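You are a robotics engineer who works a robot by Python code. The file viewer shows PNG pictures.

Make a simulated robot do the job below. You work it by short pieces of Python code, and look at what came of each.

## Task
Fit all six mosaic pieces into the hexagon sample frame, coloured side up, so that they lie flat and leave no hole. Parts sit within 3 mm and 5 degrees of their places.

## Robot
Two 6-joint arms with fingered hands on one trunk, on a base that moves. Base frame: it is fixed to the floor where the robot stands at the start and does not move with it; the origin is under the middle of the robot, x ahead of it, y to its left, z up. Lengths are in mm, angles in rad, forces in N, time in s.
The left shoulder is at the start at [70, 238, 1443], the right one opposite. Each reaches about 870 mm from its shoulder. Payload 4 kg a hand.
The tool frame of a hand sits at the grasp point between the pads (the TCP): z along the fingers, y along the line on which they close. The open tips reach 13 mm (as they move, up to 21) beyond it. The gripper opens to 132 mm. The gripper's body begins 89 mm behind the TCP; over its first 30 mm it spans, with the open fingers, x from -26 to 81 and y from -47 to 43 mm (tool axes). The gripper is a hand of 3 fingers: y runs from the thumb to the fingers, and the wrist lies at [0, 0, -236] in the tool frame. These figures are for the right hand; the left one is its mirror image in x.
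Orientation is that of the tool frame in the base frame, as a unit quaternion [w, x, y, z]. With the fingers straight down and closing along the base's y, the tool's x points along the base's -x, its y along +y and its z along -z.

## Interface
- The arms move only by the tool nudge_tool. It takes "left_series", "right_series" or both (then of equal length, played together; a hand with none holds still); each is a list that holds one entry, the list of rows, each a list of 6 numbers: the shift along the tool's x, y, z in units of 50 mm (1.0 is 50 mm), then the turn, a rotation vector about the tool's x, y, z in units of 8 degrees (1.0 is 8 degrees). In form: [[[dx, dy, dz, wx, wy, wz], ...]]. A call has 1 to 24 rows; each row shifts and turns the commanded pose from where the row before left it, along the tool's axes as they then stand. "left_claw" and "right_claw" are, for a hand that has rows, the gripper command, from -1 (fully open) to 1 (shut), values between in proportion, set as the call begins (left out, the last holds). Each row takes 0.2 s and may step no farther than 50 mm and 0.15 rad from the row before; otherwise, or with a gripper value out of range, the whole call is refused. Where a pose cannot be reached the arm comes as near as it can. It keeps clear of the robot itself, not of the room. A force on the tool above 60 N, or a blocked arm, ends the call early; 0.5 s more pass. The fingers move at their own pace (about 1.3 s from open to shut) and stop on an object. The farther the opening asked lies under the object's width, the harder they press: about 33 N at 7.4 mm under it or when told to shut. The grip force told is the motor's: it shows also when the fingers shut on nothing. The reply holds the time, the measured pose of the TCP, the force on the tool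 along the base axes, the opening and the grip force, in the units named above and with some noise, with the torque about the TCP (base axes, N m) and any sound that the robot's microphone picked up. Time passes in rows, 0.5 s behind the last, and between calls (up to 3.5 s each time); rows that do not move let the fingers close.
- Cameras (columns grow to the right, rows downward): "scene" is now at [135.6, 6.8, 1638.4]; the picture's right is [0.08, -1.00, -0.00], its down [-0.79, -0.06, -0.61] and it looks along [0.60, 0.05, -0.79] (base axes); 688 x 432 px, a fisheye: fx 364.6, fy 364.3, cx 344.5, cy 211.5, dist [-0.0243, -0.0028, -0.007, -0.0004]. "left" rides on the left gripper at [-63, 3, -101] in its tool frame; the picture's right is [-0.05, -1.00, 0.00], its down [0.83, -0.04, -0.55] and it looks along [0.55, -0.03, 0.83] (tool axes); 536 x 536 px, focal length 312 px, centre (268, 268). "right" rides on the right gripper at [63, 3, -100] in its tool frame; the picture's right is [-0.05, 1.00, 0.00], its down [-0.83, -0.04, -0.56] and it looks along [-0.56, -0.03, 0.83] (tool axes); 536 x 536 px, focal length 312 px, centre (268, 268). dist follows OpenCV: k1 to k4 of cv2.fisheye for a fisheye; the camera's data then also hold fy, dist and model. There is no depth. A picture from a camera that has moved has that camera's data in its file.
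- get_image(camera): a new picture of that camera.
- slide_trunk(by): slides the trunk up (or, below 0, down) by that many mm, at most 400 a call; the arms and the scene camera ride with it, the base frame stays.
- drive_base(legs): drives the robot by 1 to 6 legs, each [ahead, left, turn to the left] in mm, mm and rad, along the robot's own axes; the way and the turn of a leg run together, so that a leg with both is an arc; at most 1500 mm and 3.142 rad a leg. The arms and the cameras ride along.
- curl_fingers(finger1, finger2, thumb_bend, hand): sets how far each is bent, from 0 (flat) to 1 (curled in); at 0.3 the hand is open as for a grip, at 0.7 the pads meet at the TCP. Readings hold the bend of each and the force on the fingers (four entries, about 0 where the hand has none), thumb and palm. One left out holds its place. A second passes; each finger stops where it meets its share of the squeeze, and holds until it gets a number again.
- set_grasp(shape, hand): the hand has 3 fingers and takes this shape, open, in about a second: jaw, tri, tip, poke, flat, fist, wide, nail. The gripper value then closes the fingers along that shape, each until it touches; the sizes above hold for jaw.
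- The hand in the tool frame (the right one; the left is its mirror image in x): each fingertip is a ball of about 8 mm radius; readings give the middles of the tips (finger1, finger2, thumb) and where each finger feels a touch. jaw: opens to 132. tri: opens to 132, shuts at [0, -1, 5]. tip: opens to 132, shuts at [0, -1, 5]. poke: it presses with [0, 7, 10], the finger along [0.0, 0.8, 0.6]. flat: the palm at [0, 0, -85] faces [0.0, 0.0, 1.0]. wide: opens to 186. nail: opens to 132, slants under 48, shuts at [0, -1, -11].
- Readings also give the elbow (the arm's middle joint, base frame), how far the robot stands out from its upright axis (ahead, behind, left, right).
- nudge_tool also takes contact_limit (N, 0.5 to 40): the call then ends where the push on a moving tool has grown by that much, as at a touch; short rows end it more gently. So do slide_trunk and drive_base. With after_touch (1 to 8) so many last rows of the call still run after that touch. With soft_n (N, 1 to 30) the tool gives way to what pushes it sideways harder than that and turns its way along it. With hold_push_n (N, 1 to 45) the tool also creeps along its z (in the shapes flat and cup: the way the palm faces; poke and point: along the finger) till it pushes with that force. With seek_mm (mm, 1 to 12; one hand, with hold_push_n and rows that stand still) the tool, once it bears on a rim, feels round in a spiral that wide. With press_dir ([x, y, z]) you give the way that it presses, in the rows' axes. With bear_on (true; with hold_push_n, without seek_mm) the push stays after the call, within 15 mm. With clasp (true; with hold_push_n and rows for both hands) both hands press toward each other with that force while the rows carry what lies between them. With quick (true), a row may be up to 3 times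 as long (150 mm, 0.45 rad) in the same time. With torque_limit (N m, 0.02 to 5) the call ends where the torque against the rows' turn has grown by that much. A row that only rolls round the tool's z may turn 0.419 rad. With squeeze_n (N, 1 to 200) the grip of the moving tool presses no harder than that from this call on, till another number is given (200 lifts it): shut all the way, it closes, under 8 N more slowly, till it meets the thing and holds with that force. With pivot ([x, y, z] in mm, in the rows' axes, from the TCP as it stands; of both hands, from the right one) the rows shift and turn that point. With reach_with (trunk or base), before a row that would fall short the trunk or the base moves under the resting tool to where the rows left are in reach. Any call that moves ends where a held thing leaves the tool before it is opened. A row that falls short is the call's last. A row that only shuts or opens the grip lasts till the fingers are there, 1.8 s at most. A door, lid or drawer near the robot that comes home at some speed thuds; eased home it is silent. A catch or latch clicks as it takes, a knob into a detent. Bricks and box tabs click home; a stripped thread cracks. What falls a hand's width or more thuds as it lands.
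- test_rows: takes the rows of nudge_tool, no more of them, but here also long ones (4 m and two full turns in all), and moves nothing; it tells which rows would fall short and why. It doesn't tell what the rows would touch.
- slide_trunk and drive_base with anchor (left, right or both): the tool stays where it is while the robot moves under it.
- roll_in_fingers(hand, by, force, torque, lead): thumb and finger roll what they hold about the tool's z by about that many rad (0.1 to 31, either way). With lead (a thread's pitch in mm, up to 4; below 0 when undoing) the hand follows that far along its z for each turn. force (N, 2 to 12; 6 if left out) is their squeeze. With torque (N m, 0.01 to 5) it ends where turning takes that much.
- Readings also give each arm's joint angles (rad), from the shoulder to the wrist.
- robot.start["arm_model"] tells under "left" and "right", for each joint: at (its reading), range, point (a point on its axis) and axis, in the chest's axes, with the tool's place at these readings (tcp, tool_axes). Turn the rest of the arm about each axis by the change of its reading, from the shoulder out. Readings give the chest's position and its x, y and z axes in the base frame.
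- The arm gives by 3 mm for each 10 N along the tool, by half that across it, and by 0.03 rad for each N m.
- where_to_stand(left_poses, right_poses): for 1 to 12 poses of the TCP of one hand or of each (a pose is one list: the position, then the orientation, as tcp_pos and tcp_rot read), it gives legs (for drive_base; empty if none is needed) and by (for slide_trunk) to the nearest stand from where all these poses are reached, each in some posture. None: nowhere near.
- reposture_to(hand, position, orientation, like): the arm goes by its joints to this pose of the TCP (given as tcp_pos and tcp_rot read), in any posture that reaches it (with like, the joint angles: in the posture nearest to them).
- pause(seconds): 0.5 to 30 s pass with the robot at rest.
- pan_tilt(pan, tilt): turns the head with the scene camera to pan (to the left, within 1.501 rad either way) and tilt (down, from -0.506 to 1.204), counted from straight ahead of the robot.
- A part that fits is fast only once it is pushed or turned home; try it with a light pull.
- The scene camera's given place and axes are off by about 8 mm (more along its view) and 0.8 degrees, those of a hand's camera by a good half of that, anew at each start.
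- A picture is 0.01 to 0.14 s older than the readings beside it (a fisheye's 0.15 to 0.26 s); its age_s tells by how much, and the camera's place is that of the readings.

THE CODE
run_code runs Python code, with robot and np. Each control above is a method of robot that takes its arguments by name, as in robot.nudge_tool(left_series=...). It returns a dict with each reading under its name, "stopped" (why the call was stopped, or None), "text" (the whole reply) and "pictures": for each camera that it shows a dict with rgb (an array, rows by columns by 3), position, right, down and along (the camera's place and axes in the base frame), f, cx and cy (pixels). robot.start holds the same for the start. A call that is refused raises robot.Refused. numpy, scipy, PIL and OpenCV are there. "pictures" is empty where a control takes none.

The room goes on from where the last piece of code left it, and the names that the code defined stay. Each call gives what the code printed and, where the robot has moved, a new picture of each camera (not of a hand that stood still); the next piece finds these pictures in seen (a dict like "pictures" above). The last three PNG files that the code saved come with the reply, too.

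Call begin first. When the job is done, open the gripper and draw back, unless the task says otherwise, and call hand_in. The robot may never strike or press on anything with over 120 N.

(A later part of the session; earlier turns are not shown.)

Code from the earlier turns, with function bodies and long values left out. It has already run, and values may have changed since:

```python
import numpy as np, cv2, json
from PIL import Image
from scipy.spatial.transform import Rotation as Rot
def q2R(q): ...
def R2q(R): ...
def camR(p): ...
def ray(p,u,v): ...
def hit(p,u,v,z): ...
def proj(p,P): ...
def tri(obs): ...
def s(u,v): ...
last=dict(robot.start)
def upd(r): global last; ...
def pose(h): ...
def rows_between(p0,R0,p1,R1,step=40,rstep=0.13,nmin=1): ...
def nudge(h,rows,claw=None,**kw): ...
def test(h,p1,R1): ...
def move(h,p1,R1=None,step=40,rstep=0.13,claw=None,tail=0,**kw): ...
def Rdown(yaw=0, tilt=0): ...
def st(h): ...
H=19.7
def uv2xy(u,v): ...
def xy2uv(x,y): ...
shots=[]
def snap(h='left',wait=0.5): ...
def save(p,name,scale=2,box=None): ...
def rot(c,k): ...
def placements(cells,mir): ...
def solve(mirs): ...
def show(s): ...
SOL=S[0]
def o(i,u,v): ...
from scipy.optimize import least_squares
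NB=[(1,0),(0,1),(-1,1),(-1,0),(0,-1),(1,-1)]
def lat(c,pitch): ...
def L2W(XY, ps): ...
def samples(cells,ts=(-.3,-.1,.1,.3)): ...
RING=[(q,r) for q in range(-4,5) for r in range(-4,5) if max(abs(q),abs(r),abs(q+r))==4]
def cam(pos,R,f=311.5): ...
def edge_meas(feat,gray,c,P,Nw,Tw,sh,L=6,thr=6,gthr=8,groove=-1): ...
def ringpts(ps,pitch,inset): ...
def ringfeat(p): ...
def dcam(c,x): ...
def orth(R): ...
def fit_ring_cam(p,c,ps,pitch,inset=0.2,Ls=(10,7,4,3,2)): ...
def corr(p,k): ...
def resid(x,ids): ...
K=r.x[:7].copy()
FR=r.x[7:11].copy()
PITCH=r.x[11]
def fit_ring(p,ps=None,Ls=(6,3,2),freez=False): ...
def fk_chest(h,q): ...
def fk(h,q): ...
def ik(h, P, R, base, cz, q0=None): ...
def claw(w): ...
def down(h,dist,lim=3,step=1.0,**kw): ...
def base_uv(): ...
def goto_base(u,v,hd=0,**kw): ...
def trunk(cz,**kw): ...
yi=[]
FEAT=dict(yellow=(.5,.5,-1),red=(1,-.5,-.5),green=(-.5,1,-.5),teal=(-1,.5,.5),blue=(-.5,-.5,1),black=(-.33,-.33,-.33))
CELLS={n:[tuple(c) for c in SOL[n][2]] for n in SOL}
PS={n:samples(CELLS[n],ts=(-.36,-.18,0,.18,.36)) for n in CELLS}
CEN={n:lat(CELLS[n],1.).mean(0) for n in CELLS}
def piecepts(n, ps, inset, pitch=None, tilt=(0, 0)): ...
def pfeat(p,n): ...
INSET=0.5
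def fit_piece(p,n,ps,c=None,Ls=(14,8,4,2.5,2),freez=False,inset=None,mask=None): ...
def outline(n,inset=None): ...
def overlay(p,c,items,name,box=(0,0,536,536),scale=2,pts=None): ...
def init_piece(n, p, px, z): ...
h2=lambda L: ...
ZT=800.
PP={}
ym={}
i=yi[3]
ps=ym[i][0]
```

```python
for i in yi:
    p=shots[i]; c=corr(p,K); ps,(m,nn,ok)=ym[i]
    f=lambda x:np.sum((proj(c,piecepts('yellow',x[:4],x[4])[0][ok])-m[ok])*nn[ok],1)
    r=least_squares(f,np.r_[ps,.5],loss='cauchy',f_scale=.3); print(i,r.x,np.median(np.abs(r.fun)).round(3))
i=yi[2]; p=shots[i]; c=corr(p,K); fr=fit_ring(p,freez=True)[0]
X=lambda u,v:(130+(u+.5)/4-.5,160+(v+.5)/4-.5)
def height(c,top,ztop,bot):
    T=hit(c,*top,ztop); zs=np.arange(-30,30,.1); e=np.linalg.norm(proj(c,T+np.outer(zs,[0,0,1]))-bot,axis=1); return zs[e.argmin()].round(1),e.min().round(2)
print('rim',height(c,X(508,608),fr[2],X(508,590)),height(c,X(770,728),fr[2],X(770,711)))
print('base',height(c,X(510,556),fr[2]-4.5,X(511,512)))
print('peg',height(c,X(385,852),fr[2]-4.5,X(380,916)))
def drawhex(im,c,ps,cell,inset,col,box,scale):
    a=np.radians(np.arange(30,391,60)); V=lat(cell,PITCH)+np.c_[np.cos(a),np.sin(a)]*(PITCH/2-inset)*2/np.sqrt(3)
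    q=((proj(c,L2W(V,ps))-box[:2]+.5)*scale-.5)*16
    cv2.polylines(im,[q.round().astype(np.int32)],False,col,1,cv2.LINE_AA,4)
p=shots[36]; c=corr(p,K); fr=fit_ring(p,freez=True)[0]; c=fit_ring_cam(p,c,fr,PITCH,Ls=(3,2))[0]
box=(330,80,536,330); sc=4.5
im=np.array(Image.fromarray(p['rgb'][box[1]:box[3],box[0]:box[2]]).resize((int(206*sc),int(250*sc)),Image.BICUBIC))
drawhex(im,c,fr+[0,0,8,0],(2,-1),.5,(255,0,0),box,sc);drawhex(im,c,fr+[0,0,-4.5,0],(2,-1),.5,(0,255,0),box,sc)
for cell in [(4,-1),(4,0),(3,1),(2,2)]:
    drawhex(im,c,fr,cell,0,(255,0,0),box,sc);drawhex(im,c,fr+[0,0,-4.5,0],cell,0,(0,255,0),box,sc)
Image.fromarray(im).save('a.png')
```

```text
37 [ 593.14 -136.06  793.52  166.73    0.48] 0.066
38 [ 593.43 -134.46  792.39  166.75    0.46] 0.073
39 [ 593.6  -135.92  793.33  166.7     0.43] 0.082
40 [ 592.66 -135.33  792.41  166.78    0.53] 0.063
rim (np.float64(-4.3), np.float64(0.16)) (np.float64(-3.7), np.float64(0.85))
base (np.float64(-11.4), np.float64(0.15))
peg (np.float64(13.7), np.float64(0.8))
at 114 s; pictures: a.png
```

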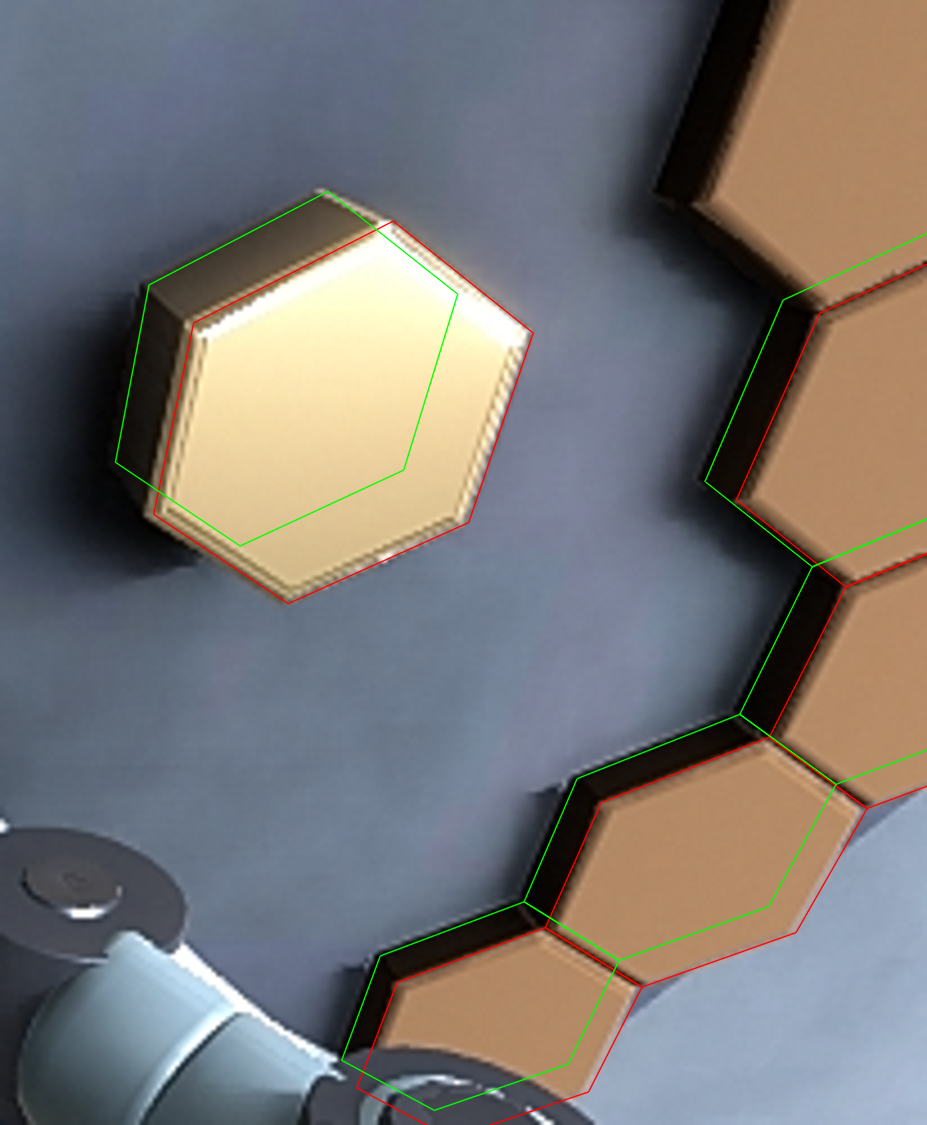

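```python
from scipy.ndimage import minimum_filter
def opts(n,step=.25):
    return np.concatenate([np.linspace(a,b,60) for a,b in outline(n,.35)])
def ballstop(pts,x,sign):
    dx=pts[None,:,0]-np.asarray(x)[:,None]; h=np.where(np.abs(dx)<8,np.sqrt(np.maximum(64-dx**2,0))+sign*pts[None,:,1],-1e3)
    return sign*h.max(1)
owner={c:n for n in CELLS for c in CELLS[n]}; owner[(2,-1)]='PEG'; owner.update({c:'rim' for c in RING})
ALLC=list(owner); ALLXY=lat(ALLC,PITCH)
def over(n,XY,rad=3):
    out=set()
    for a in np.radians(np.arange(0,360,45)):
        q=XY+CEN[n]*PITCH+rad*np.array([np.cos(a),np.sin(a)]); out.add(owner[ALLC[np.linalg.norm(ALLXY-q,axis=1).argmin()]])
    return '/'.join(sorted(out))
xs=np.arange(-40,40.1,.5); ths=np.arange(0,360,1.)
GR={}
for n in CELLS:
    P=opts(n); W=np.zeros((len(ths),len(xs))); D={}
    for i,t in enumerate(ths):
        ey=np.array([np.cos(np.radians(t)),np.sin(np.radians(t))]); ex=np.array([ey[1],-ey[0]])
        q=np.c_[P@ex,P@ey]; f1=ballstop(q,xs-12,1); f2=ballstop(q,xs+12,1); th=ballstop(q,xs,-1)
        W[i]=np.where((np.minimum(f1,f2)>-500)&(th<500),np.maximum(f1,f2)-th,1e3); D[i]=(f1,f2,th,ex,ey)
    M=minimum_filter(W,size=(13,13),mode=('wrap','nearest')); GR[n]=[]
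    for i,j in zip(*np.where((W==M)&(W<200))):
        f1,f2,th,ex,ey=D[i]
        if abs(xs[j])>24 or abs(f1[j]-f2[j])>3: continue
        mid=(max(f1[j],f2[j])+th[j])/2
        g=dict(th=ths[i],c=ex*xs[j]+ey*mid,w=W[i,j]-16,tips=[ex*(xs[j]-12)+ey*f1[j],ex*(xs[j]+12)+ey*f2[j],ex*xs[j]+ey*th[j]]); GR[n].append(g)
        ring=np.array([W[(i+a)%360,min(max(j+b,0),len(xs)-1)] for a in range(-6,7) for b in range(-6,7) if max(abs(a),abs(b))==6])
        print(n,len(GR[n])-1,'dir',ths[i],'xoff',xs[j],'yoff',mid.round(1),'w',g['w'].round(1),'depth',(ring.min()-W[i,j]).round(2),'F:',over(n,g['tips'][0]),over(n,g['tips'][1]),'T:',over(n,g['tips'][2]))
```

```text
green 0 dir 30.0 xoff -15.5 yoff -0.3 w 39.1 depth 2.42 F: teal yellow T: rim
green 1 dir 30.0 xoff 11.0 yoff 0.3 w 40.2 depth 2.53 F: yellow black T: rim
green 2 dir 59.0 xoff 15.0 yoff -9.2 w 50.1 depth 0.1 F: teal/yellow black/yellow T: rim
green 3 dir 107.0 xoff 1.0 yoff 7.8 w 90.9 depth 0.86 F: rim teal T: black
green 4 dir 119.0 xoff 10.5 yoff 1.6 w 102.5 depth 0.04 F: rim rim/teal T: black
green 5 dir 210.0 xoff -24.0 yoff 0.3 w 40.1 depth 2.63 F: rim rim T: black
green 6 dir 210.0 xoff 15.5 yoff 14.4 w 23.2 depth 0.8 F: rim rim T: teal
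green 7 dir 239.0 xoff -15.5 yoff 7.7 w 50.2 depth 0.06 F: black/rim rim T: yellow
green 8 dir 262.0 xoff -5.5 yoff 13.2 w 44.0 depth 2.71 F: black rim T: teal
green 9 dir 313.0 xoff -2.0 yoff 3.5 w 90.9 depth 0.84 F: black black T: rim
black 0 dir 60.0 xoff 0.0 yoff 1.8 w 64.0 depth 0.15 F: red/yellow red T: rim
black 1 dir 62.0 xoff 23.5 yoff 7.1 w 50.1 depth 0.22 F: red red T: rim
black 2 dir 78.0 xoff -14.5 yoff 5.1 w 65.0 depth 1.58 F: yellow yellow T: rim
black 3 dir 102.0 xoff -2.5 yoff 8.7 w 65.0 depth 1.63 F: yellow yellow T: rim
black 4 dir 119.0 xoff 7.0 yoff 3.7 w 76.3 depth 0.19 F: green/yellow yellow T: rim
black 5 dir 138.0 xoff 17.0 yoff 4.0 w 65.0 depth 1.32 F: green yellow T: red
black 6 dir 157.0 xoff 3.5 yoff -0.7 w 62.6 depth 2.01 F: green green T: red
black 7 dir 181.0 xoff -14.5 yoff 8.2 w 76.3 depth 0.14 F: rim green/rim T: red
black 8 dir 222.0 xoff 12.0 yoff 13.4 w 65.0 depth 1.34 F: rim rim T: red
black 9 dir 238.0 xoff 21.5 yoff 4.4 w 76.3 depth 0.06 F: rim rim T: yellow
black 10 dir 270.0 xoff -17.5 yoff 4.1 w 40.1 depth 2.58 F: rim rim T: red
black 11 dir 299.0 xoff -8.0 yoff -5.2 w 76.3 depth 0.02 F: red/rim rim T: yellow
black 12 dir 330.0 xoff 4.5 yoff 11.6 w 40.2 depth 2.49 F: red rim T: green
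black 13 dir 359.0 xoff -8.0 yoff 16.6 w 50.2 depth 0.44 F: red red T: green
teal 0 dir 42.0 xoff -4.0 yoff 12.8 w 65.0 depth 1.62 F: rim blue T: green
teal 1 dir 60.0 xoff 7.5 yoff -5.1 w 102.5 depth 0.2 F: rim blue/rim T: green
teal 2 dir 117.0 xoff 10.0 yoff 10.7 w 50.2 depth 0.07 F: rim rim T: yellow
teal 3 dir 150.0 xoff -4.5 yoff 4.1 w 40.2 depth 2.49 F: rim rim T: yellow
teal 4 dir 150.0 xoff 22.0 yoff 4.1 w 40.3 depth 2.42 F: rim rim T: blue
teal 5 dir 179.0 xoff 3.5 yoff 1.5 w 50.2 depth 0.11 F: green/rim rim T: blue
teal 6 dir 182.0 xoff -16.5 yoff 8.9 w 37.9 depth 0.19 F: green green/rim T: yellow
teal 7 dir 240.0 xoff -7.5 yoff 3.6 w 102.5 depth 0.21 F: green green T: rim
teal 8 dir 253.0 xoff 3.0 yoff 9.1 w 90.9 depth 0.86 F: green green T: rim
teal 9 dir 330.0 xoff -8.5 yoff -3.5 w 40.3 depth 2.26 F: blue yellow T: rim
yellow 0 dir 0.0 xoff 7.5 yoff 3.6 w 102.5 depth 0.21 F: blue/red red T: teal
yellow 1 dir 58.0 xoff 16.5 yoff 8.9 w 37.9 depth 0.19 F: PEG/blue PEG/blue T: red
yellow 2 dir 61.0 xoff -3.5 yoff 1.5 w 50.2 depth 0.11 F: blue PEG/blue T: black
yellow 3 dir 90.0 xoff -22.0 yoff 4.1 w 40.3 depth 2.42 F: teal blue T: black
yellow 4 dir 90.0 xoff 4.5 yoff 4.1 w 40.2 depth 2.49 F: blue blue T: red
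yellow 5 dir 123.0 xoff -10.0 yoff 10.7 w 50.2 depth 0.07 F: teal blue/teal T: red
yellow 6 dir 180.0 xoff -7.5 yoff -5.1 w 102.5 depth 0.2 F: green/teal teal T: red
yellow 7 dir 198.0 xoff 4.0 yoff 12.8 w 65.0 depth 1.62 F: green teal T: PEG
yellow 8 dir 270.0 xoff 8.5 yoff -3.5 w 40.3 depth 2.26 F: red black T: blue
yellow 9 dir 347.0 xoff -3.0 yoff 9.1 w 90.9 depth 0.86 F: red red T: teal
red 0 dir 42.0 xoff -2.5 yoff 20.2 w 65.0 depth 1.24 F: rim rim T: black
red 1 dir 59.0 xoff 10.5 yoff 1.6 w 102.5 depth 0.04 F: blue/rim rim T: rim
red 2 dir 118.0 xoff 17.0 yoff 4.6 w 37.9 depth 0.0 F: yellow blue/yellow T: rim
red 3 dir 138.0 xoff -17.5 yoff 8.3 w 65.0 depth 1.65 F: black yellow T: rim
red 4 dir 162.0 xoff -4.0 yoff 12.8 w 65.0 depth 1.62 F: black yellow T: rim
red 5 dir 180.0 xoff 7.5 yoff 8.0 w 76.3 depth 0.21 F: black black/yellow T: rim
red 6 dir 258.0 xoff 1.0 yoff 16.1 w 65.0 depth 1.39 F: rim rim T: yellow
red 7 dir 282.0 xoff 16.0 yoff 12.4 w 65.0 depth 1.62 F: rim rim T: yellow
blue 0 dir 62.0 xoff -3.0 yoff 5.9 w 50.1 depth 0.18 F: rim rim T: yellow
blue 1 dir 90.0 xoff -19.5 yoff 7.9 w 40.2 depth 2.51 F: rim rim T: yellow
blue 2 dir 90.0 xoff 6.5 yoff 7.9 w 40.1 depth 2.6 F: rim rim T: PEG
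blue 3 dir 118.0 xoff -8.5 yoff 12.0 w 50.2 depth 0.1 F: rim/teal rim T: PEG
blue 4 dir 178.0 xoff -5.0 yoff 5.6 w 76.3 depth 0.07 F: teal/yellow teal T: rim
blue 5 dir 198.0 xoff 7.0 yoff 9.5 w 65.0 depth 1.62 F: yellow teal T: rim
blue 6 dir 242.0 xoff -17.0 yoff 0.2 w 37.8 depth 0.09 F: PEG/yellow PEG/yellow T: rim
blue 7 dir 270.0 xoff 6.5 yoff -7.2 w 40.1 depth 2.44 F: PEG yellow T: rim
blue 8 dir 298.0 xoff -16.5 yoff 11.8 w 76.3 depth 0.08 F: red/rim red/yellow T: rim
blue 9 dir 330.0 xoff 6.5 yoff 7.9 w 85.4 depth 3.35 F: rim red T: teal
at 114 s; pictures: none, as the robot has not moved
```

```python
def oc(i,u,v): return (corr(shots[i],K),(u+.5)/2-.5,(v+.5)/2-.5)
def U(P): return np.r_[xy2uv(*P[:2]),P[2]]
for n,(i,u,v) in dict(wallbase_far=(4,180,142),wallbase_mid=(4,177,410),box1base=(4,235,293),box1base2=(4,233,248),box2=(4,230,585),tabedge=(4,300,130),tabedge2=(4,1000,160),tabcorner=(3,903,152),wall2=(2,17,560)).items():
    print(n,U(hit(*oc(i,u,v),782)))
for n,ob in dict(box1top=[oc(4,205,220),oc(2,38,92)],box1top2=[oc(4,204,272),oc(2,36,147)],chairtop=[oc(4,668,771),oc(2,487,638),oc(1,499,311)],chairtop2=[oc(4,720,703),oc(2,543,562),oc(1,562,238)],chair3=[oc(4,581,698),oc(2,421,574),oc(1,437,275)],winframe=[oc(3,587,133),oc(4,862,150),oc(2,737,36)]).items():
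    X_,e=tri(ob); print(n,U(X_),e)
move('left',[*uv2xy(520,-300),900],Rdown(H,0))
sp=snap('scene'); save(sp,'a.png',4,(60,130,340,330)); print(sp['position'])
```

```text
wallbase_far [878.3   92.98 782.  ]
wallbase_mid [749.99  88.61 782.  ]
box1base [807.87  63.74 782.  ]
box1base2 [829.4   65.68 782.  ]
box2 [666.86  59.63 782.  ]
tabedge [888.19  36.52 782.  ]
tabedge2 [ 898.74 -310.89  782.  ]
tabcorner [ 899.23 -415.86  782.  ]
wall2 [624.92  88.48 782.  ]
box1top [827.08  63.2  814.19] [0.1, 0.1]
box1top2 [804.54  63.19 813.62] [0.7, 0.7]
chairtop [ 607.55 -139.36  844.19] [3.8, 0.9, 4.3]
chairtop2 [ 637.04 -160.45  844.08] [2.1, 2.5, 1.8]
chair3 [ 629.25 -108.78  818.5 ] [0.8, 1.0, 1.0]
winframe [ 921.27 -257.68  749.89] [2.8, 1.8, 4.3]
[ 391.1 -416.1 1638.7]
at 119 s; pictures: scene, left, a.png
```

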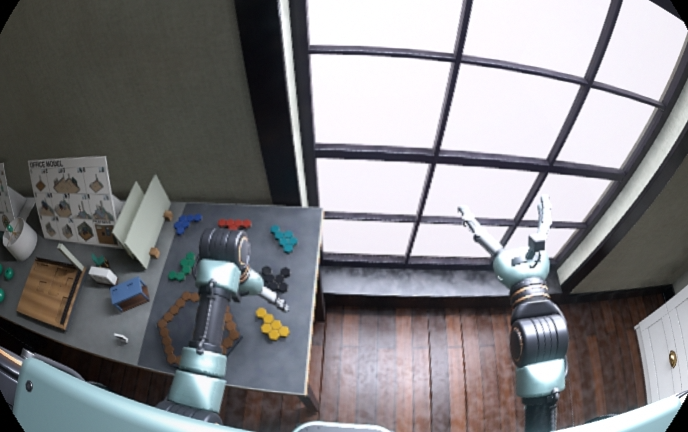

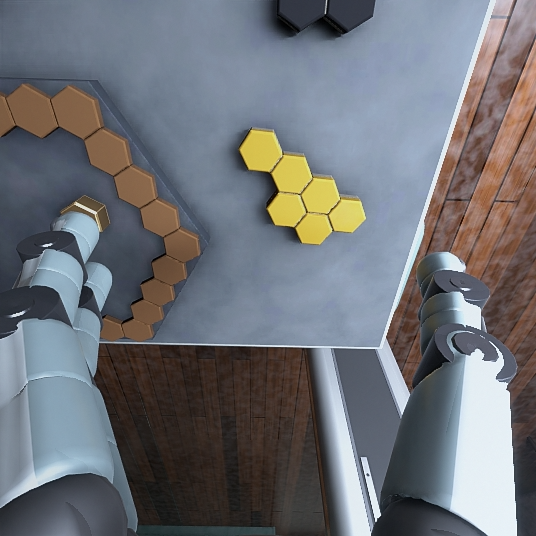

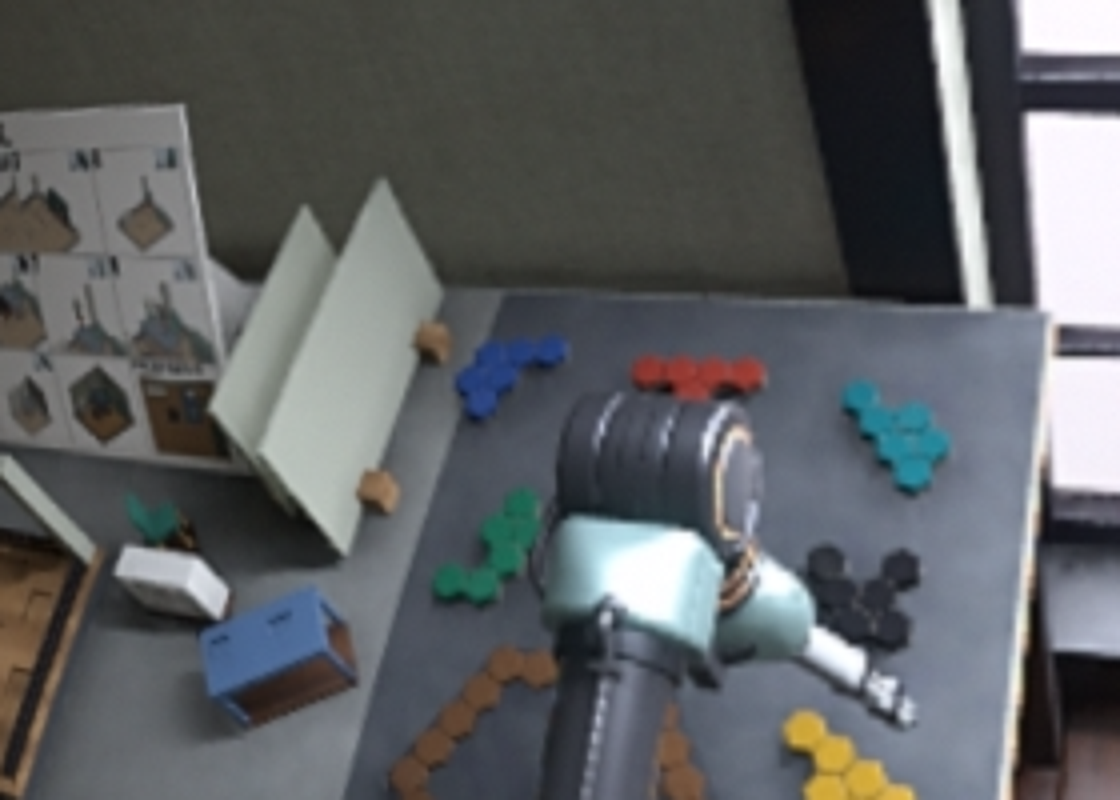

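```python
COL=dict(red=(220,60,50),teal=(30,180,200),black=(90,90,100),yellow=(235,210,60),blue=(50,80,220),green=(30,170,110),PEG=(200,170,90),rim=(160,115,80))
def drawg(n,gi):
    im=np.full((400,400,3),255,np.uint8); T=lambda q:(np.c_[200+q[:,0]*1.65,200-q[:,1]*1.65]).round().astype(np.int32)
    a=np.radians(np.arange(30,390,60))
    for c,o_ in owner.items():
        col=np.array(COL[o_]); col=col if o_ in(n,'rim','PEG') else 255-(255-col)*.25
        cv2.fillPoly(im,[T(lat(c,PITCH)+np.c_[np.cos(a),np.sin(a)]*14.6)],tuple(map(int,col)))
    g=GR[n][gi]
    for k,t in enumerate(g['tips']): cv2.circle(im,tuple(map(int,T((t+CEN[n]*PITCH)[None])[0])),13,(255,0,255) if k==2 else (0,0,0),2)
    cv2.circle(im,tuple(map(int,T((CEN[n]*PITCH)[None])[0])),3,(255,255,255),-1)
    cv2.putText(im,f'{n} {gi}',(5,20),0,.6,(0,0,0),2); return im
L=[('black',3),('black',10),('green',0),('teal',3),('red',6),('red',4),('blue',1),('yellow',4)]
ims=[drawg(*x) for x in L]; Image.fromarray(np.vstack([np.hstack(ims[:4]),np.hstack(ims[4:])])).save('a.png')
```

```text
at 119 s; pictures: a.png
```

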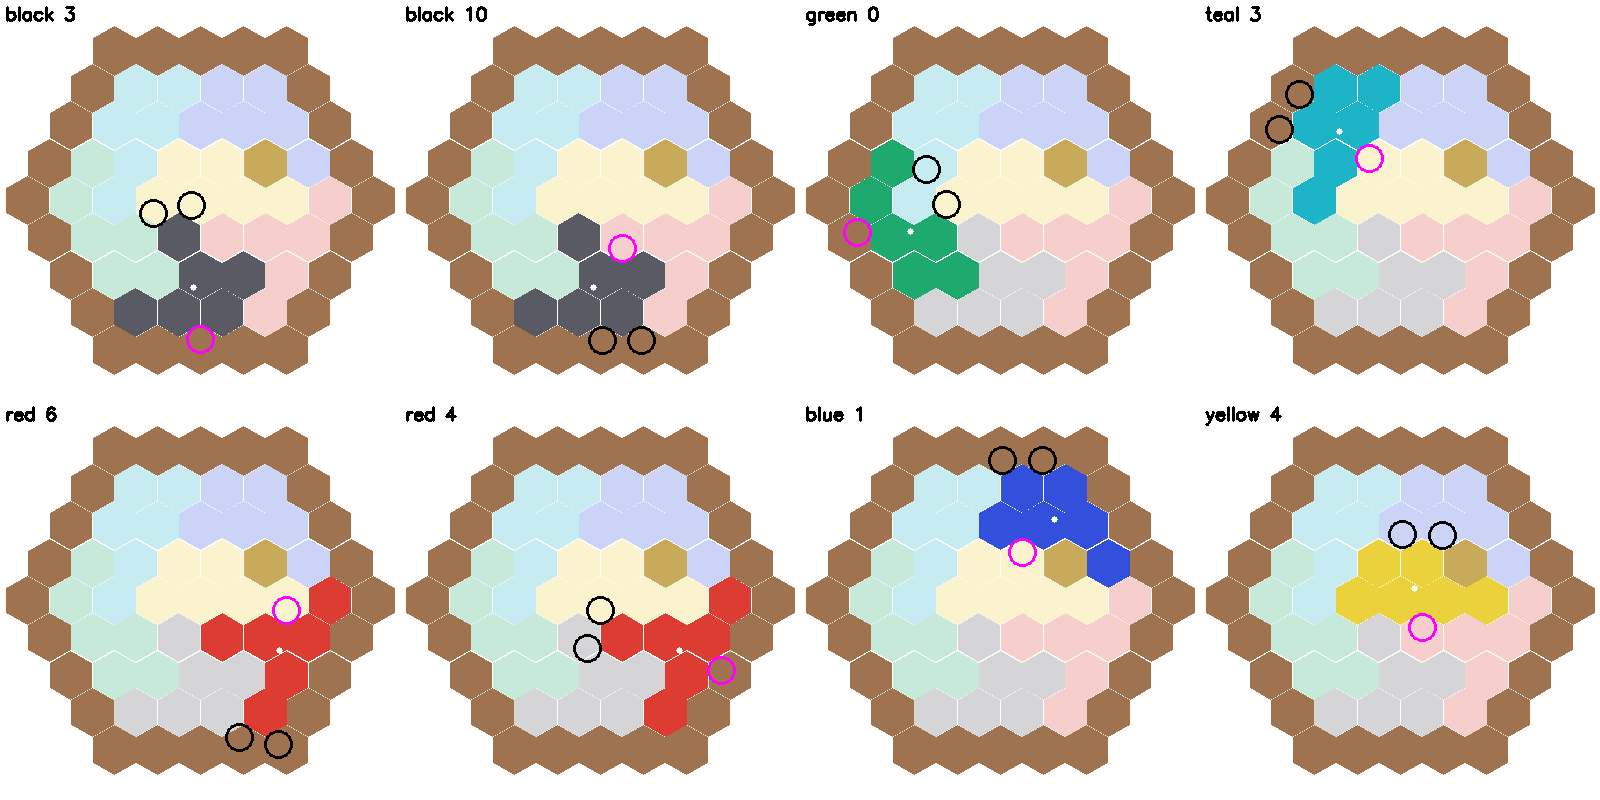

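```python
move('left',[*uv2xy(520,-290),900],Rdown(H,0))
goto_base(105,-405)
def czrange(u,v,z,yaw=0,b=None):
    b=base_uv() if b is None else b; ok=[]
    for cz in range(1100,1491,20):
        q,e=ik('left',[*uv2xy(u,v),z],Rdown(H+yaw),b,cz)
        if e<.5 and q[5]>-1.96 and .35<q[3]<2.45 and q[1]>-.13 and abs(q[6])<2.98: ok.append(cz)
    return (ok[0],ok[-1]) if ok else None
for u,z in [(520,900),(620,900),(700,900),(740,880),(790,860),(790,800)]: print(u,z,czrange(u,-160,z))
def grasp_pose(n,gi,ps,z):
    g=GR[n][gi]; c=L2W(g['c'],ps)[0]; yaw=ps[3]-180+g['th']
    yaw=(yaw-H+270)%360-270
    return np.array([c[0],c[1],z]),yaw
P_,y_=grasp_pose('red',4,PP['red'],800); print(U(P_),y_, czrange(*U(P_),y_))
```

```text
base [ 101.98 -405.19   -0.05] None
520 900 (1380, 1480)
620 900 (1340, 1480)
700 900 (1280, 1480)
740 880 (1220, 1400)
790 860 (1100, 1240)
790 800 (1100, 1180)
[ 787.86 -169.41  800.  ] -254.79175666718731 (1100, 1200)
at 121 s; pictures: scene, right, left
```

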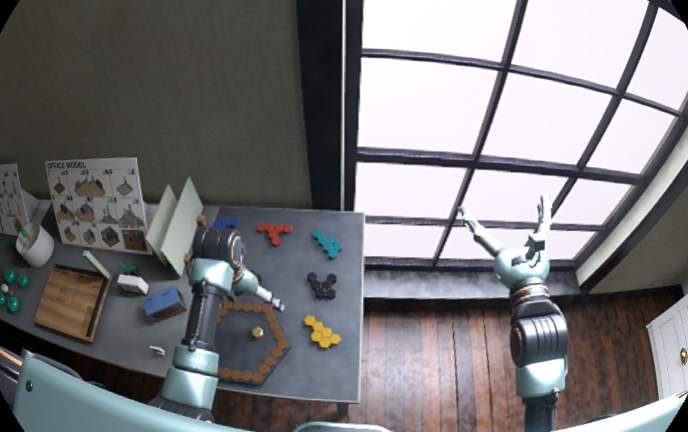

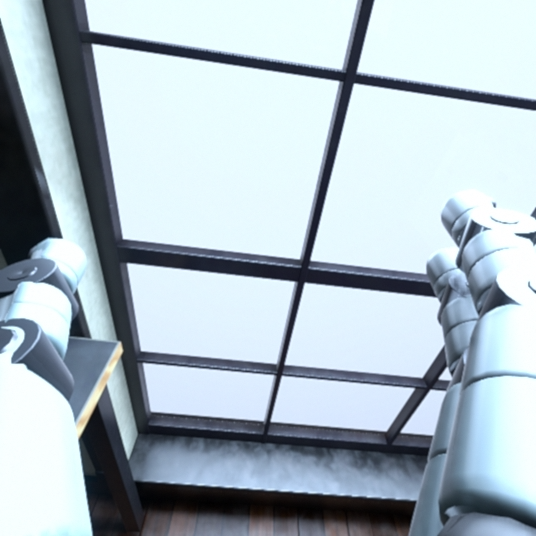

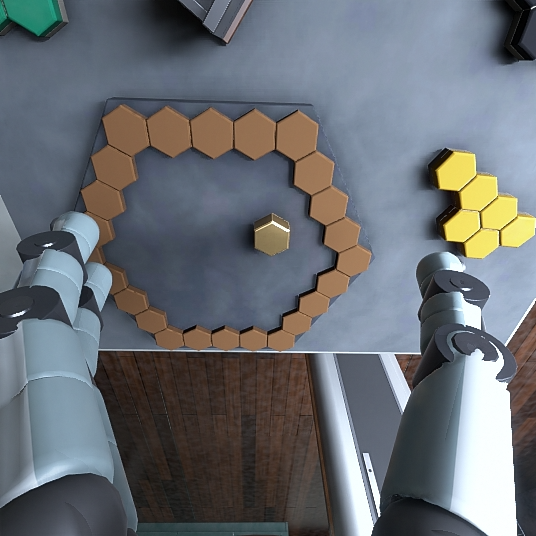

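```python
def cur_yaw():
    R=pose('left')[1]; y=np.degrees(np.arctan2(-R[0,1],R[1,1]))-H
    y0=np.degrees(last['left_joint angles'][6]-1.57)+base_uv()[2]
    return y+360*np.round((y0-y)/360)
def go(P,yaw=None,R1=None,step=30,dyaw=7,claw=None,**kw):
    p0,R0=pose('left'); y0=cur_yaw(); yaw=y0 if yaw is None else yaw; P=np.array(P,float)
    if R1 is None: R1=Rdown(H+yaw)
    n=int(max(1,np.ceil(np.linalg.norm(P-p0)/step),np.ceil(abs(yaw-y0)/dyaw)))
    e0=Rot.from_matrix(Rdown(H+y0).T@R0).as_rotvec(); e1=Rot.from_matrix(Rdown(H+yaw).T@R1).as_rotvec()
    rows=[]; pa,Ra=p0,R0
    for i in range(1,n+1):
        t=i/n; pb=p0+(P-p0)*t; Rb=Rdown(H+y0+(yaw-y0)*t)@Rot.from_rotvec(e0+(e1-e0)*t).as_matrix()
        rows+=rows_between(pa,Ra,pb,Rb,step=49,rstep=.148); pa,Ra=pb,Rb
    while rows:
        r=nudge('left',rows[:24],claw,**kw); rows=rows[24:]
        if r['stopped']: print('STOPPED',r['stopped']); break
    p,R=pose('left')
    if np.linalg.norm(p-P)>5 and not r['stopped']: print('OFF TARGET',p-P)
    return r
def W(u,v,z): return np.array([*uv2xy(u,v),z])
def su():
    p,R=pose('left'); print('uvz',U(p),'yaw',cur_yaw().round(2),'tilt',np.degrees(R[:2,2]).round(2),'F',last['left_contact_force'],'w',last['left_gripper_width'],'g',last['left_grasp_force'],'q',last['left_joint angles'])
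go(W(530,-170,900),-254.8,claw=claw(82)); su()
trunk(1390,anchor='left'); su()
go(W(740,-175,880)); su()
trunk(1235,anchor='left'); su()
go(W(780,-170,850)); su()
trunk(1160,anchor='left'); su()
p=snap(); ps,me,e=fit_piece(p,'red',[*PP['red'][:2],793,PP['red'][3]],freez=True,Ls=(20,14,8,4,2.5,2)); print(ps,me[2].sum(),e)
overlay(p,corr(p,K),[('red',ps,(0,255,0))],'a.png',pts=me[0][me[2]])
```

```text
uvz [ 529.13 -169.81  899.2 ] yaw -254.98 tilt [-0.05  0.15] F [-1.0, -0.5, 0.2] w 80.1 g 0.1 q [0.024, -0.005, 0.0, 1.686, -0.007, -1.709, -2.878]
chest [234.6, -345.1, 1392.6] None
uvz [ 528.77 -170.21  899.7 ] yaw -254.88 tilt [0.   0.26] F [0.8, -0.4, 0.4] w 80.2 g 0.1 q [0.044, -0.009, 0.0, 1.826, -0.01, -1.866, -2.876]
uvz [ 739.46 -175.97  881.  ] yaw -254.83 tilt [-0.11 -0.46] F [-0.8, 0.6, 0.4] w 80.2 g 0.0 q [0.829, -0.007, 0.0, 0.597, 0.002, -1.429, -2.869]
chest [236.2, -346.1, 1235.7] None
uvz [ 739.14 -176.28  883.4 ] yaw -254.83 tilt [-0.11 -0.46] F [-1.3, 0.2, 0.0] w 80.2 g 0.0 q [0.834, -0.009, 0.0, 1.08, 0.002, -1.916, -2.868]
uvz [ 781.17 -168.06  849.4 ] yaw -254.88 tilt [0.05 0.1 ] F [0.0, 0.3, -0.4] w 80.2 g 0.0 q [1.016, 0.003, 0.0, 0.63, -0.002, -1.642, -2.876]
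chest [236.5, -345.1, 1160.8] None
uvz [ 781.54 -168.52  849.  ] yaw -254.88 tilt [0.11 0.2 ] F [0.2, 0.3, -0.5] w 80.2 g 0.1 q [1.052, 0.002, 0.0, 0.796, -0.002, -1.841, -2.876]
[809.04 120.07 792.19 142.66] 75 0.05
at 139 s; pictures: scene, right, left, a.png
```

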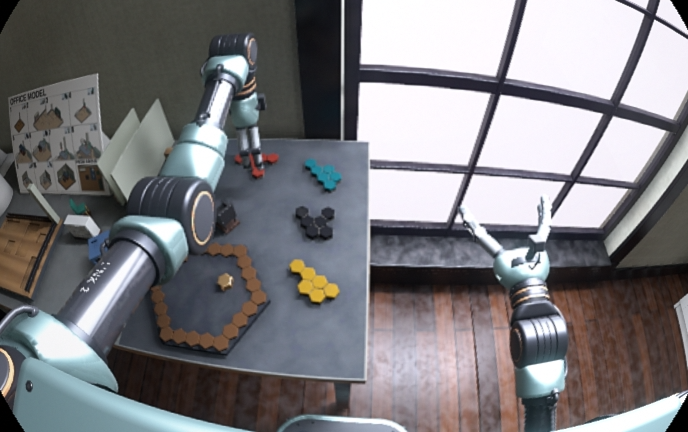

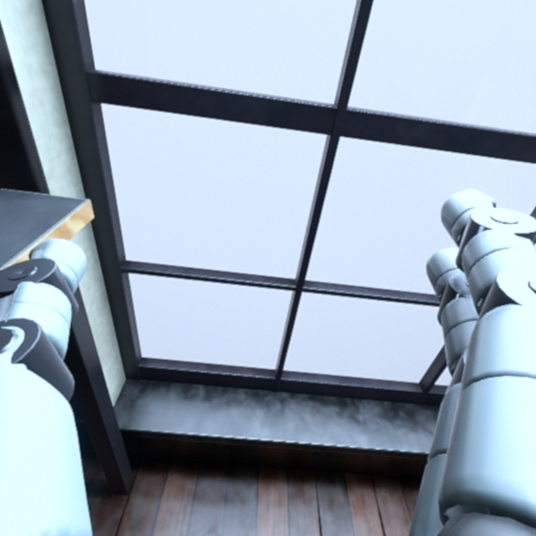

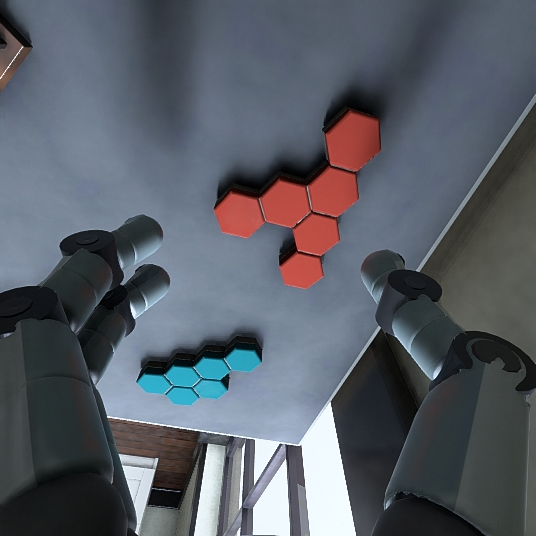

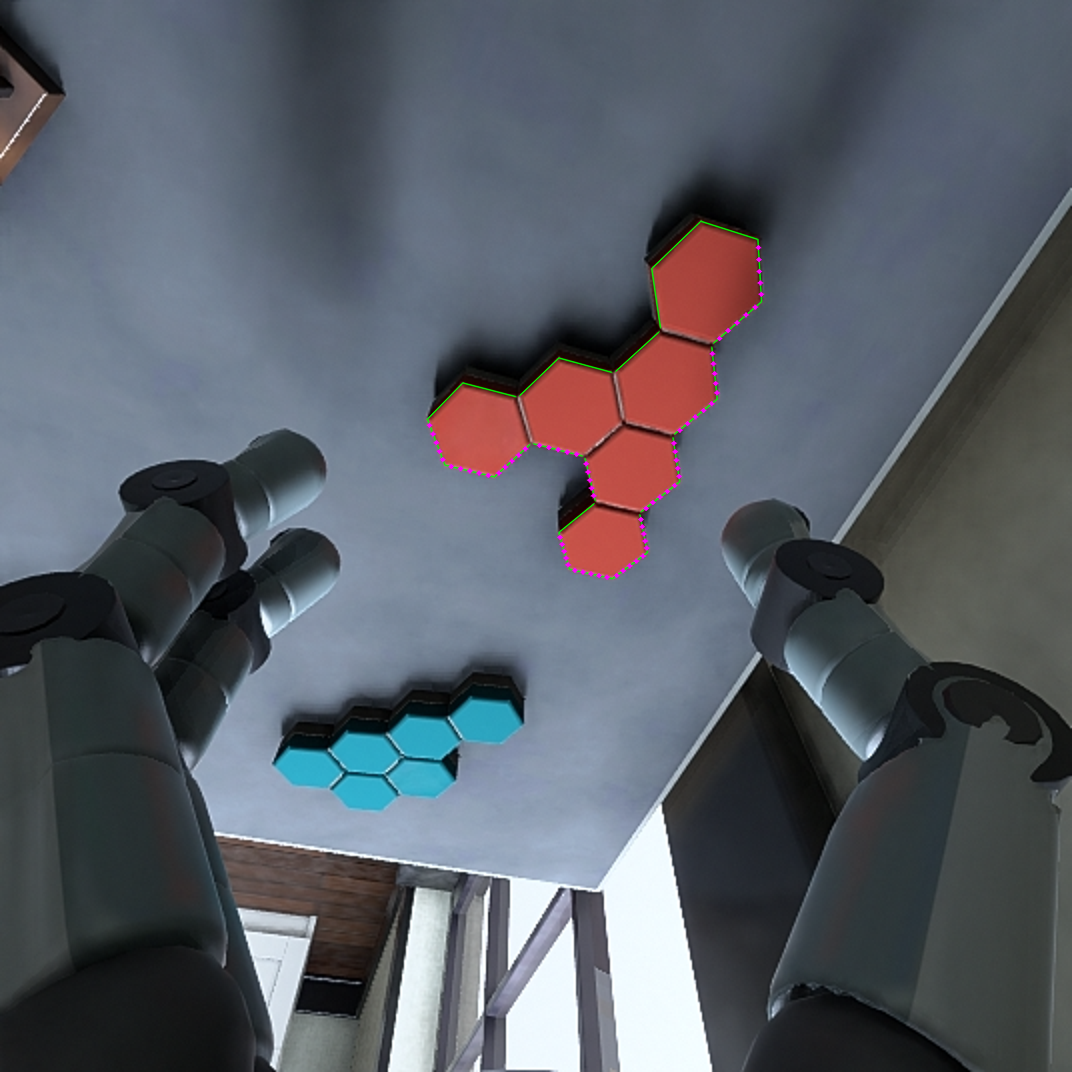

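```python
PP['red']=ps
P_,y_=grasp_pose('red',4,ps,812); go(P_,y_); su()
p=snap(); ps,me,e=fit_piece(p,'red',ps,freez=True,Ls=(8,4,2.5,2)); print(ps,me[2].sum(),e)
def tipsdraw(p,name,extra=[],box=(100,100,440,400),sc=3):
    c=corr(p,K); overlay(p,c,extra,name,box,sc); im=np.array(Image.open(name))
    for t in last['left_fingertips']:
        Pw=p['tcp']+p['R']@np.array(t); a=proj(c,Pw)[0]; d=(Pw-c['position'])@c['along']
        cv2.circle(im,tuple(int(x) for x in ((a-box[:2]+.5)*sc)),int(8*c['f']/d*sc),(255,255,0),1,cv2.LINE_AA)
    Image.fromarray(im).save(name)
tipsdraw(p,'a.png',[('red',ps,(0,255,0))])
P_,y_=grasp_pose('red',4,ps,812); print(p['R'].T@(P_-p['tcp']),y_-cur_yaw())
```

```text
uvz [ 791.64 -164.91  811.3 ] yaw -254.88 tilt [0.05 0.1 ] F [-0.1, 0.9, -0.4] w 80.2 g 0.1 q [1.087, 0.007, 0.0, 0.613, 0.0, -1.696, -2.88]
[808.6  120.32 793.81 142.6 ] 70 0.06
[ 0.91  1.57 -0.21] -0.21456579110832763
at 141 s; pictures: scene, left, a.png
```

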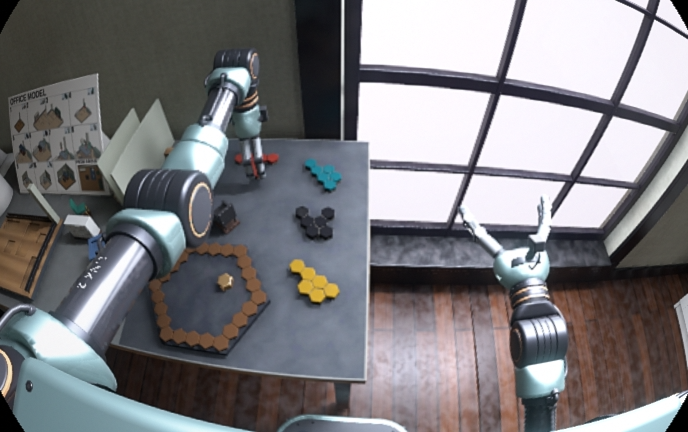

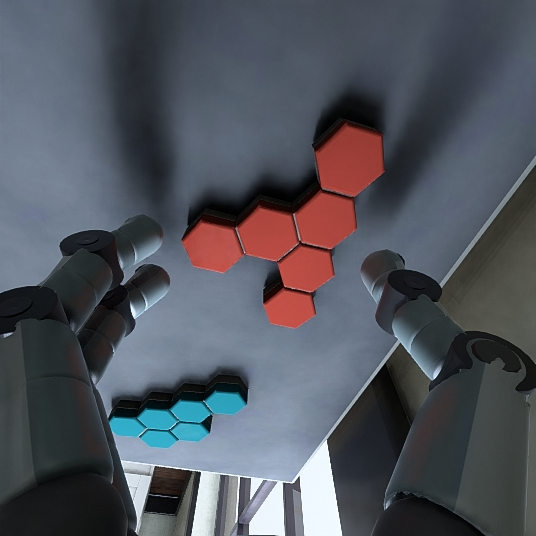

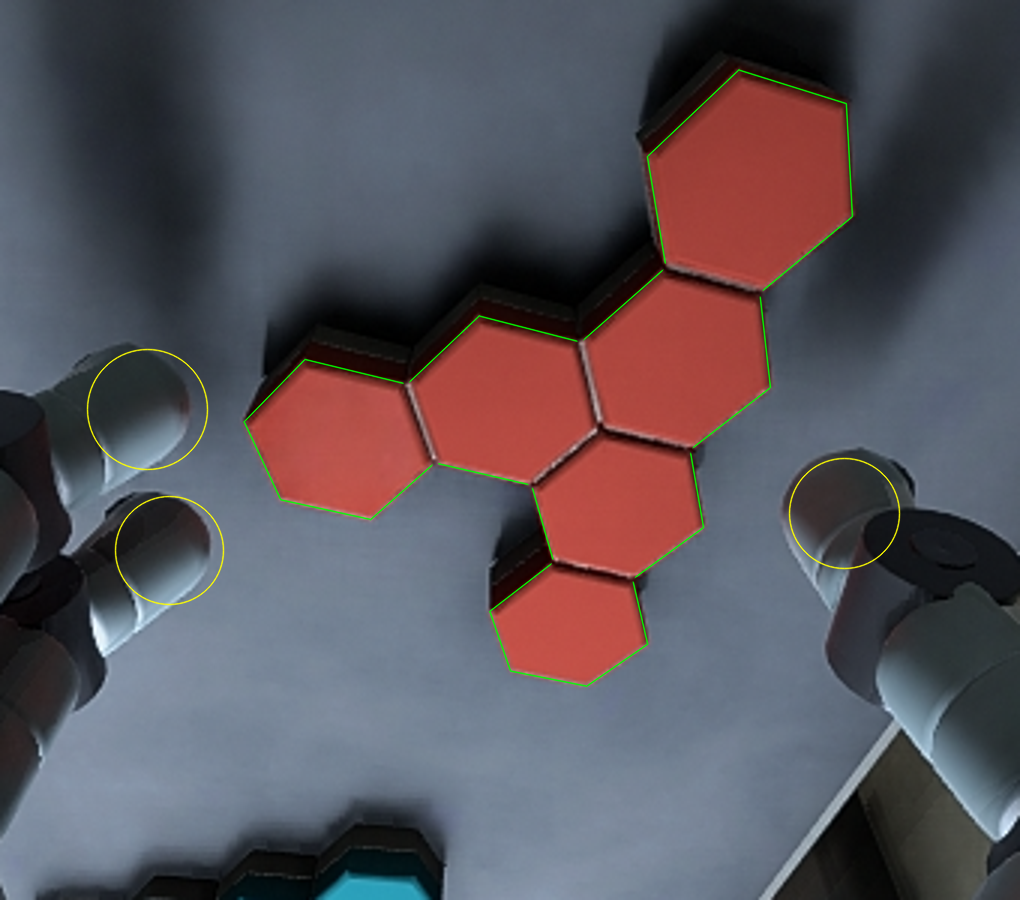

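```python
TIPOFF=np.array([-0.5,1.3,0])
def piece_in_tool(p,ps): return p['R'].T@(np.array(ps[:3])-p['tcp'])
P_,y_=grasp_pose('red',4,ps,802); go(P_-Rdown(H+y_)@TIPOFF,y_); su()
r=down('left',14,2.5,step=.7); print(r['stopped']); su(); print(last['left_finger forces'])
p=snap(); su(); ps,me,e=fit_piece(p,'red',ps,freez=True,Ls=(8,4,2.5,2)); print(ps,me[2].sum(),e,'top in tool',piece_in_tool(p,ps))
tipsdraw(p,'a.png',[('red',ps,(0,255,0)),('red',ps-[0,0,12,0],(0,255,255))])
```

```text
uvz [ 790.59 -166.98  802.7 ] yaw -254.88 tilt [-0.27 -0.51] F [-0.3, -0.3, 0.3] w 80.2 g 0.0 q [1.1, 0.007, 0.0, 0.559, 0.01, -1.662, -2.88]
stopped in row 15 (left hand): the force on the tool changed by as much as was asked; the commanded pose now lies on the row's line, as far along as the tool got
uvz [ 791.53 -168.48  793.3 ] yaw -254.88 tilt [-0.37 -0.45] F [0.3, 1.0, 0.3] w 81.3 g 0.1 q [1.105, 0.005, 0.0, 0.522, 0.009, -1.632, -2.878]
[0.7, 0.1, 0.0, 0.0, 0.0, 0.0]
uvz [ 790.46 -167.04  793.8 ] yaw -254.98 tilt [-0.27 -0.51] F [0.4, 0.2, 1.5] w 81.3 g 0.2 q [1.098, 0.007, 0.0, 0.536, 0.01, -1.637, -2.88]
[809.04 119.15 794.42 142.56] 75 0.05 top in tool [ -3.31 -12.68  -0.74]
at 145 s; pictures: scene, left, a.png
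```

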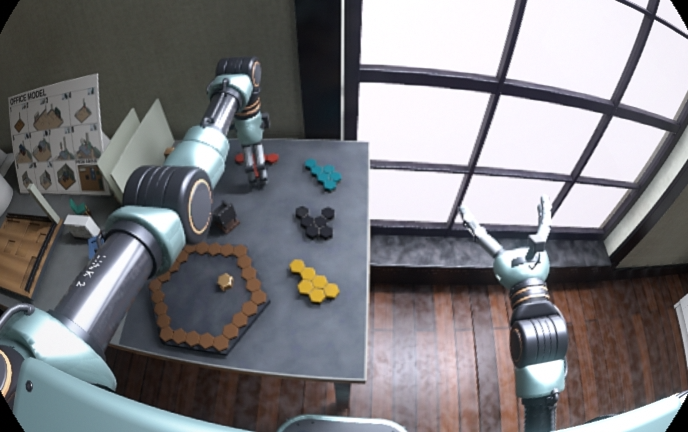

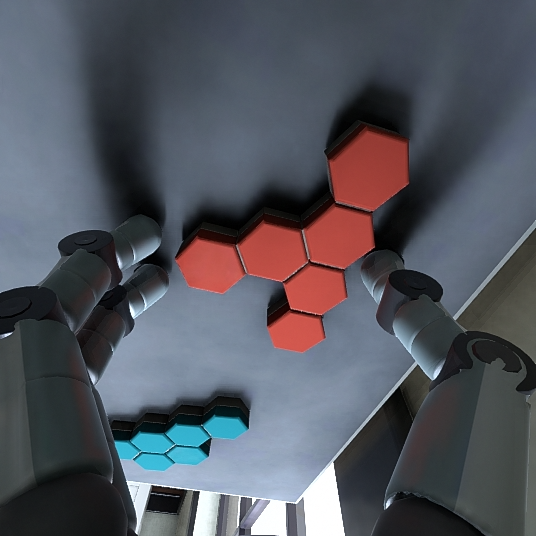

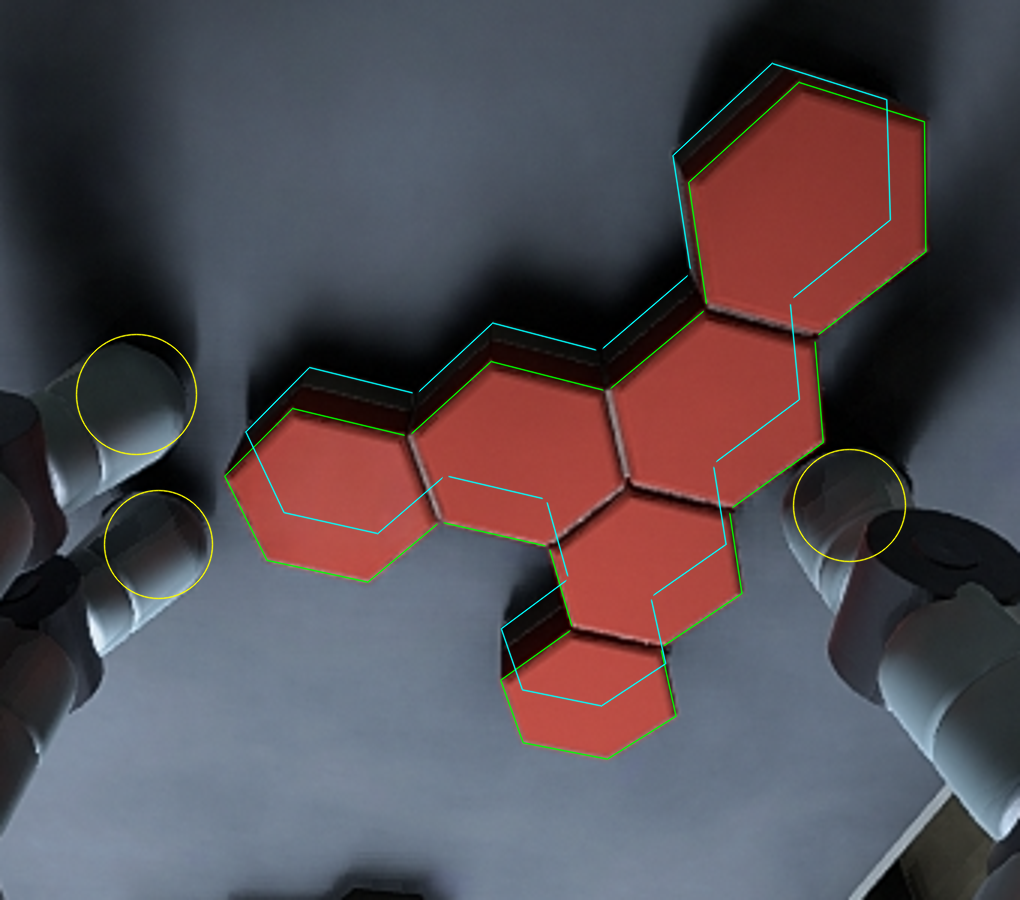

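```python
def grasp_err(n,gi,p,ps,ztop=2.3):
    P_,y_=grasp_pose(n,gi,ps,ps[2]+ztop); return P_-Rdown(H+y_)@TIPOFF,y_
P_,y_=grasp_err('red',4,p,ps); print(P_-p['tcp'])
go(P_,y_); p=snap(); su()
ps,me,e=fit_piece(p,'red',ps,freez=True,Ls=(8,4,2.5,2)); P_,y_=grasp_err('red',4,p,ps); print('err',p['R'].T@(P_-p['tcp']),y_-cur_yaw(),'top in tool',piece_in_tool(p,ps))
```

```text
[ 1.63 -0.28  2.92]
uvz [ 792.02 -169.51  796.5 ] yaw -255.39 tilt [0.05 0.1 ] F [0.7, -0.4, -0.5] w 81.8 g 0.1 q [1.087, 0.003, 0.0, 0.565, 0.002, -1.648, -2.885]
err [-2.79 -1.86  0.92] 0.3682792739722913 top in tool [ -7.37 -13.32   3.24]
at 147 s; pictures: scene, left
```

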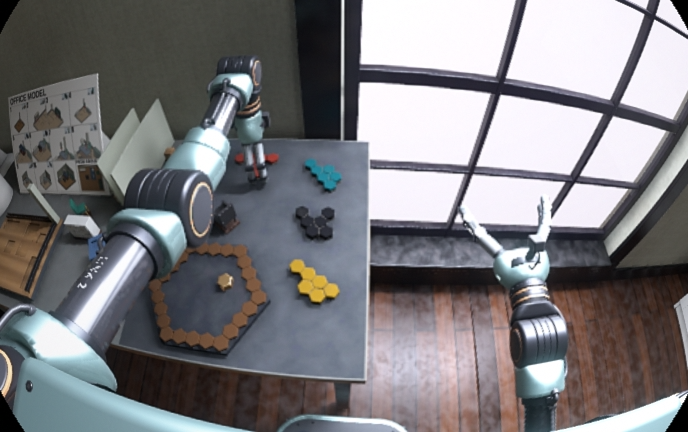

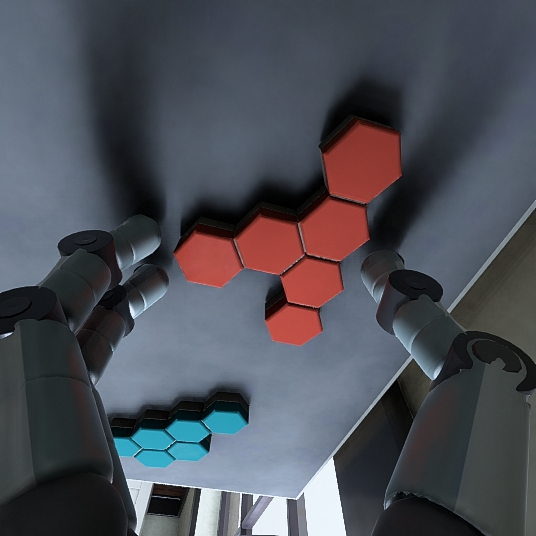

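```python
def shift(dw,dyaw=0,n=1,tail=0,claw=None,**kw):
    R=pose('left')[1]; d=R.T@np.array(dw,float)/50/n; w=R.T@np.array([0,0,dyaw/8.])/n
    return nudge('left',[[*map(float,d),*map(float,w)]]*n+[[0]*6]*tail,claw,**kw)
for k in range(4):
    d=(P_-p['tcp']); d=d*min(1,0.9/np.linalg.norm(d))
    p0=p['tcp']; shift(d); p=snap()
    ps,me,e=fit_piece(p,'red',ps,freez=True,Ls=(8,4,2.5,2)); P_,y_=grasp_err('red',4,p,ps)
    print('cmd',d,'read',p['tcp']-p0,'err',P_-p['tcp'],round(y_-cur_yaw(),2),'piece',ps,last['left_joint angles'])
```

```text
cmd [-0.01  0.87 -0.24] read [-0.8  2.1  1.3] err [ 0.59  0.86 -2.29] 0.34 piece [809.49 120.6  793.21 142.65] [1.091, 0.003, 0.0, 0.559, 0.002, -1.644, -2.885]
cmd [ 0.21  0.31 -0.82] read [ 1.7 -0.4 -1.5] err [-2.57 -0.02  0.71] 0.15 piece [808.07 119.29 794.71 142.46] [1.096, 0.003, 0.0, 0.545, 0.002, -1.635, -2.885]
cmd [-0.87 -0.01  0.24] read [-0.1  0.  -0.1] err [-2.53 -0.06  0.79] 0.15 piece [808.   119.25 794.69 142.46] [1.096, 0.003, 0.0, 0.545, 0.002, -1.635, -2.885]
cmd [-0.86 -0.02  0.27] read [-2.9  0.5  0.3] err [ 1.33 -0.03 -0.33] 0.25 piece [808.95 119.8  793.87 142.56] [1.082, 0.005, 0.0, 0.574, 0.003, -1.651, -2.887]
at 150 s; pictures: scene
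```

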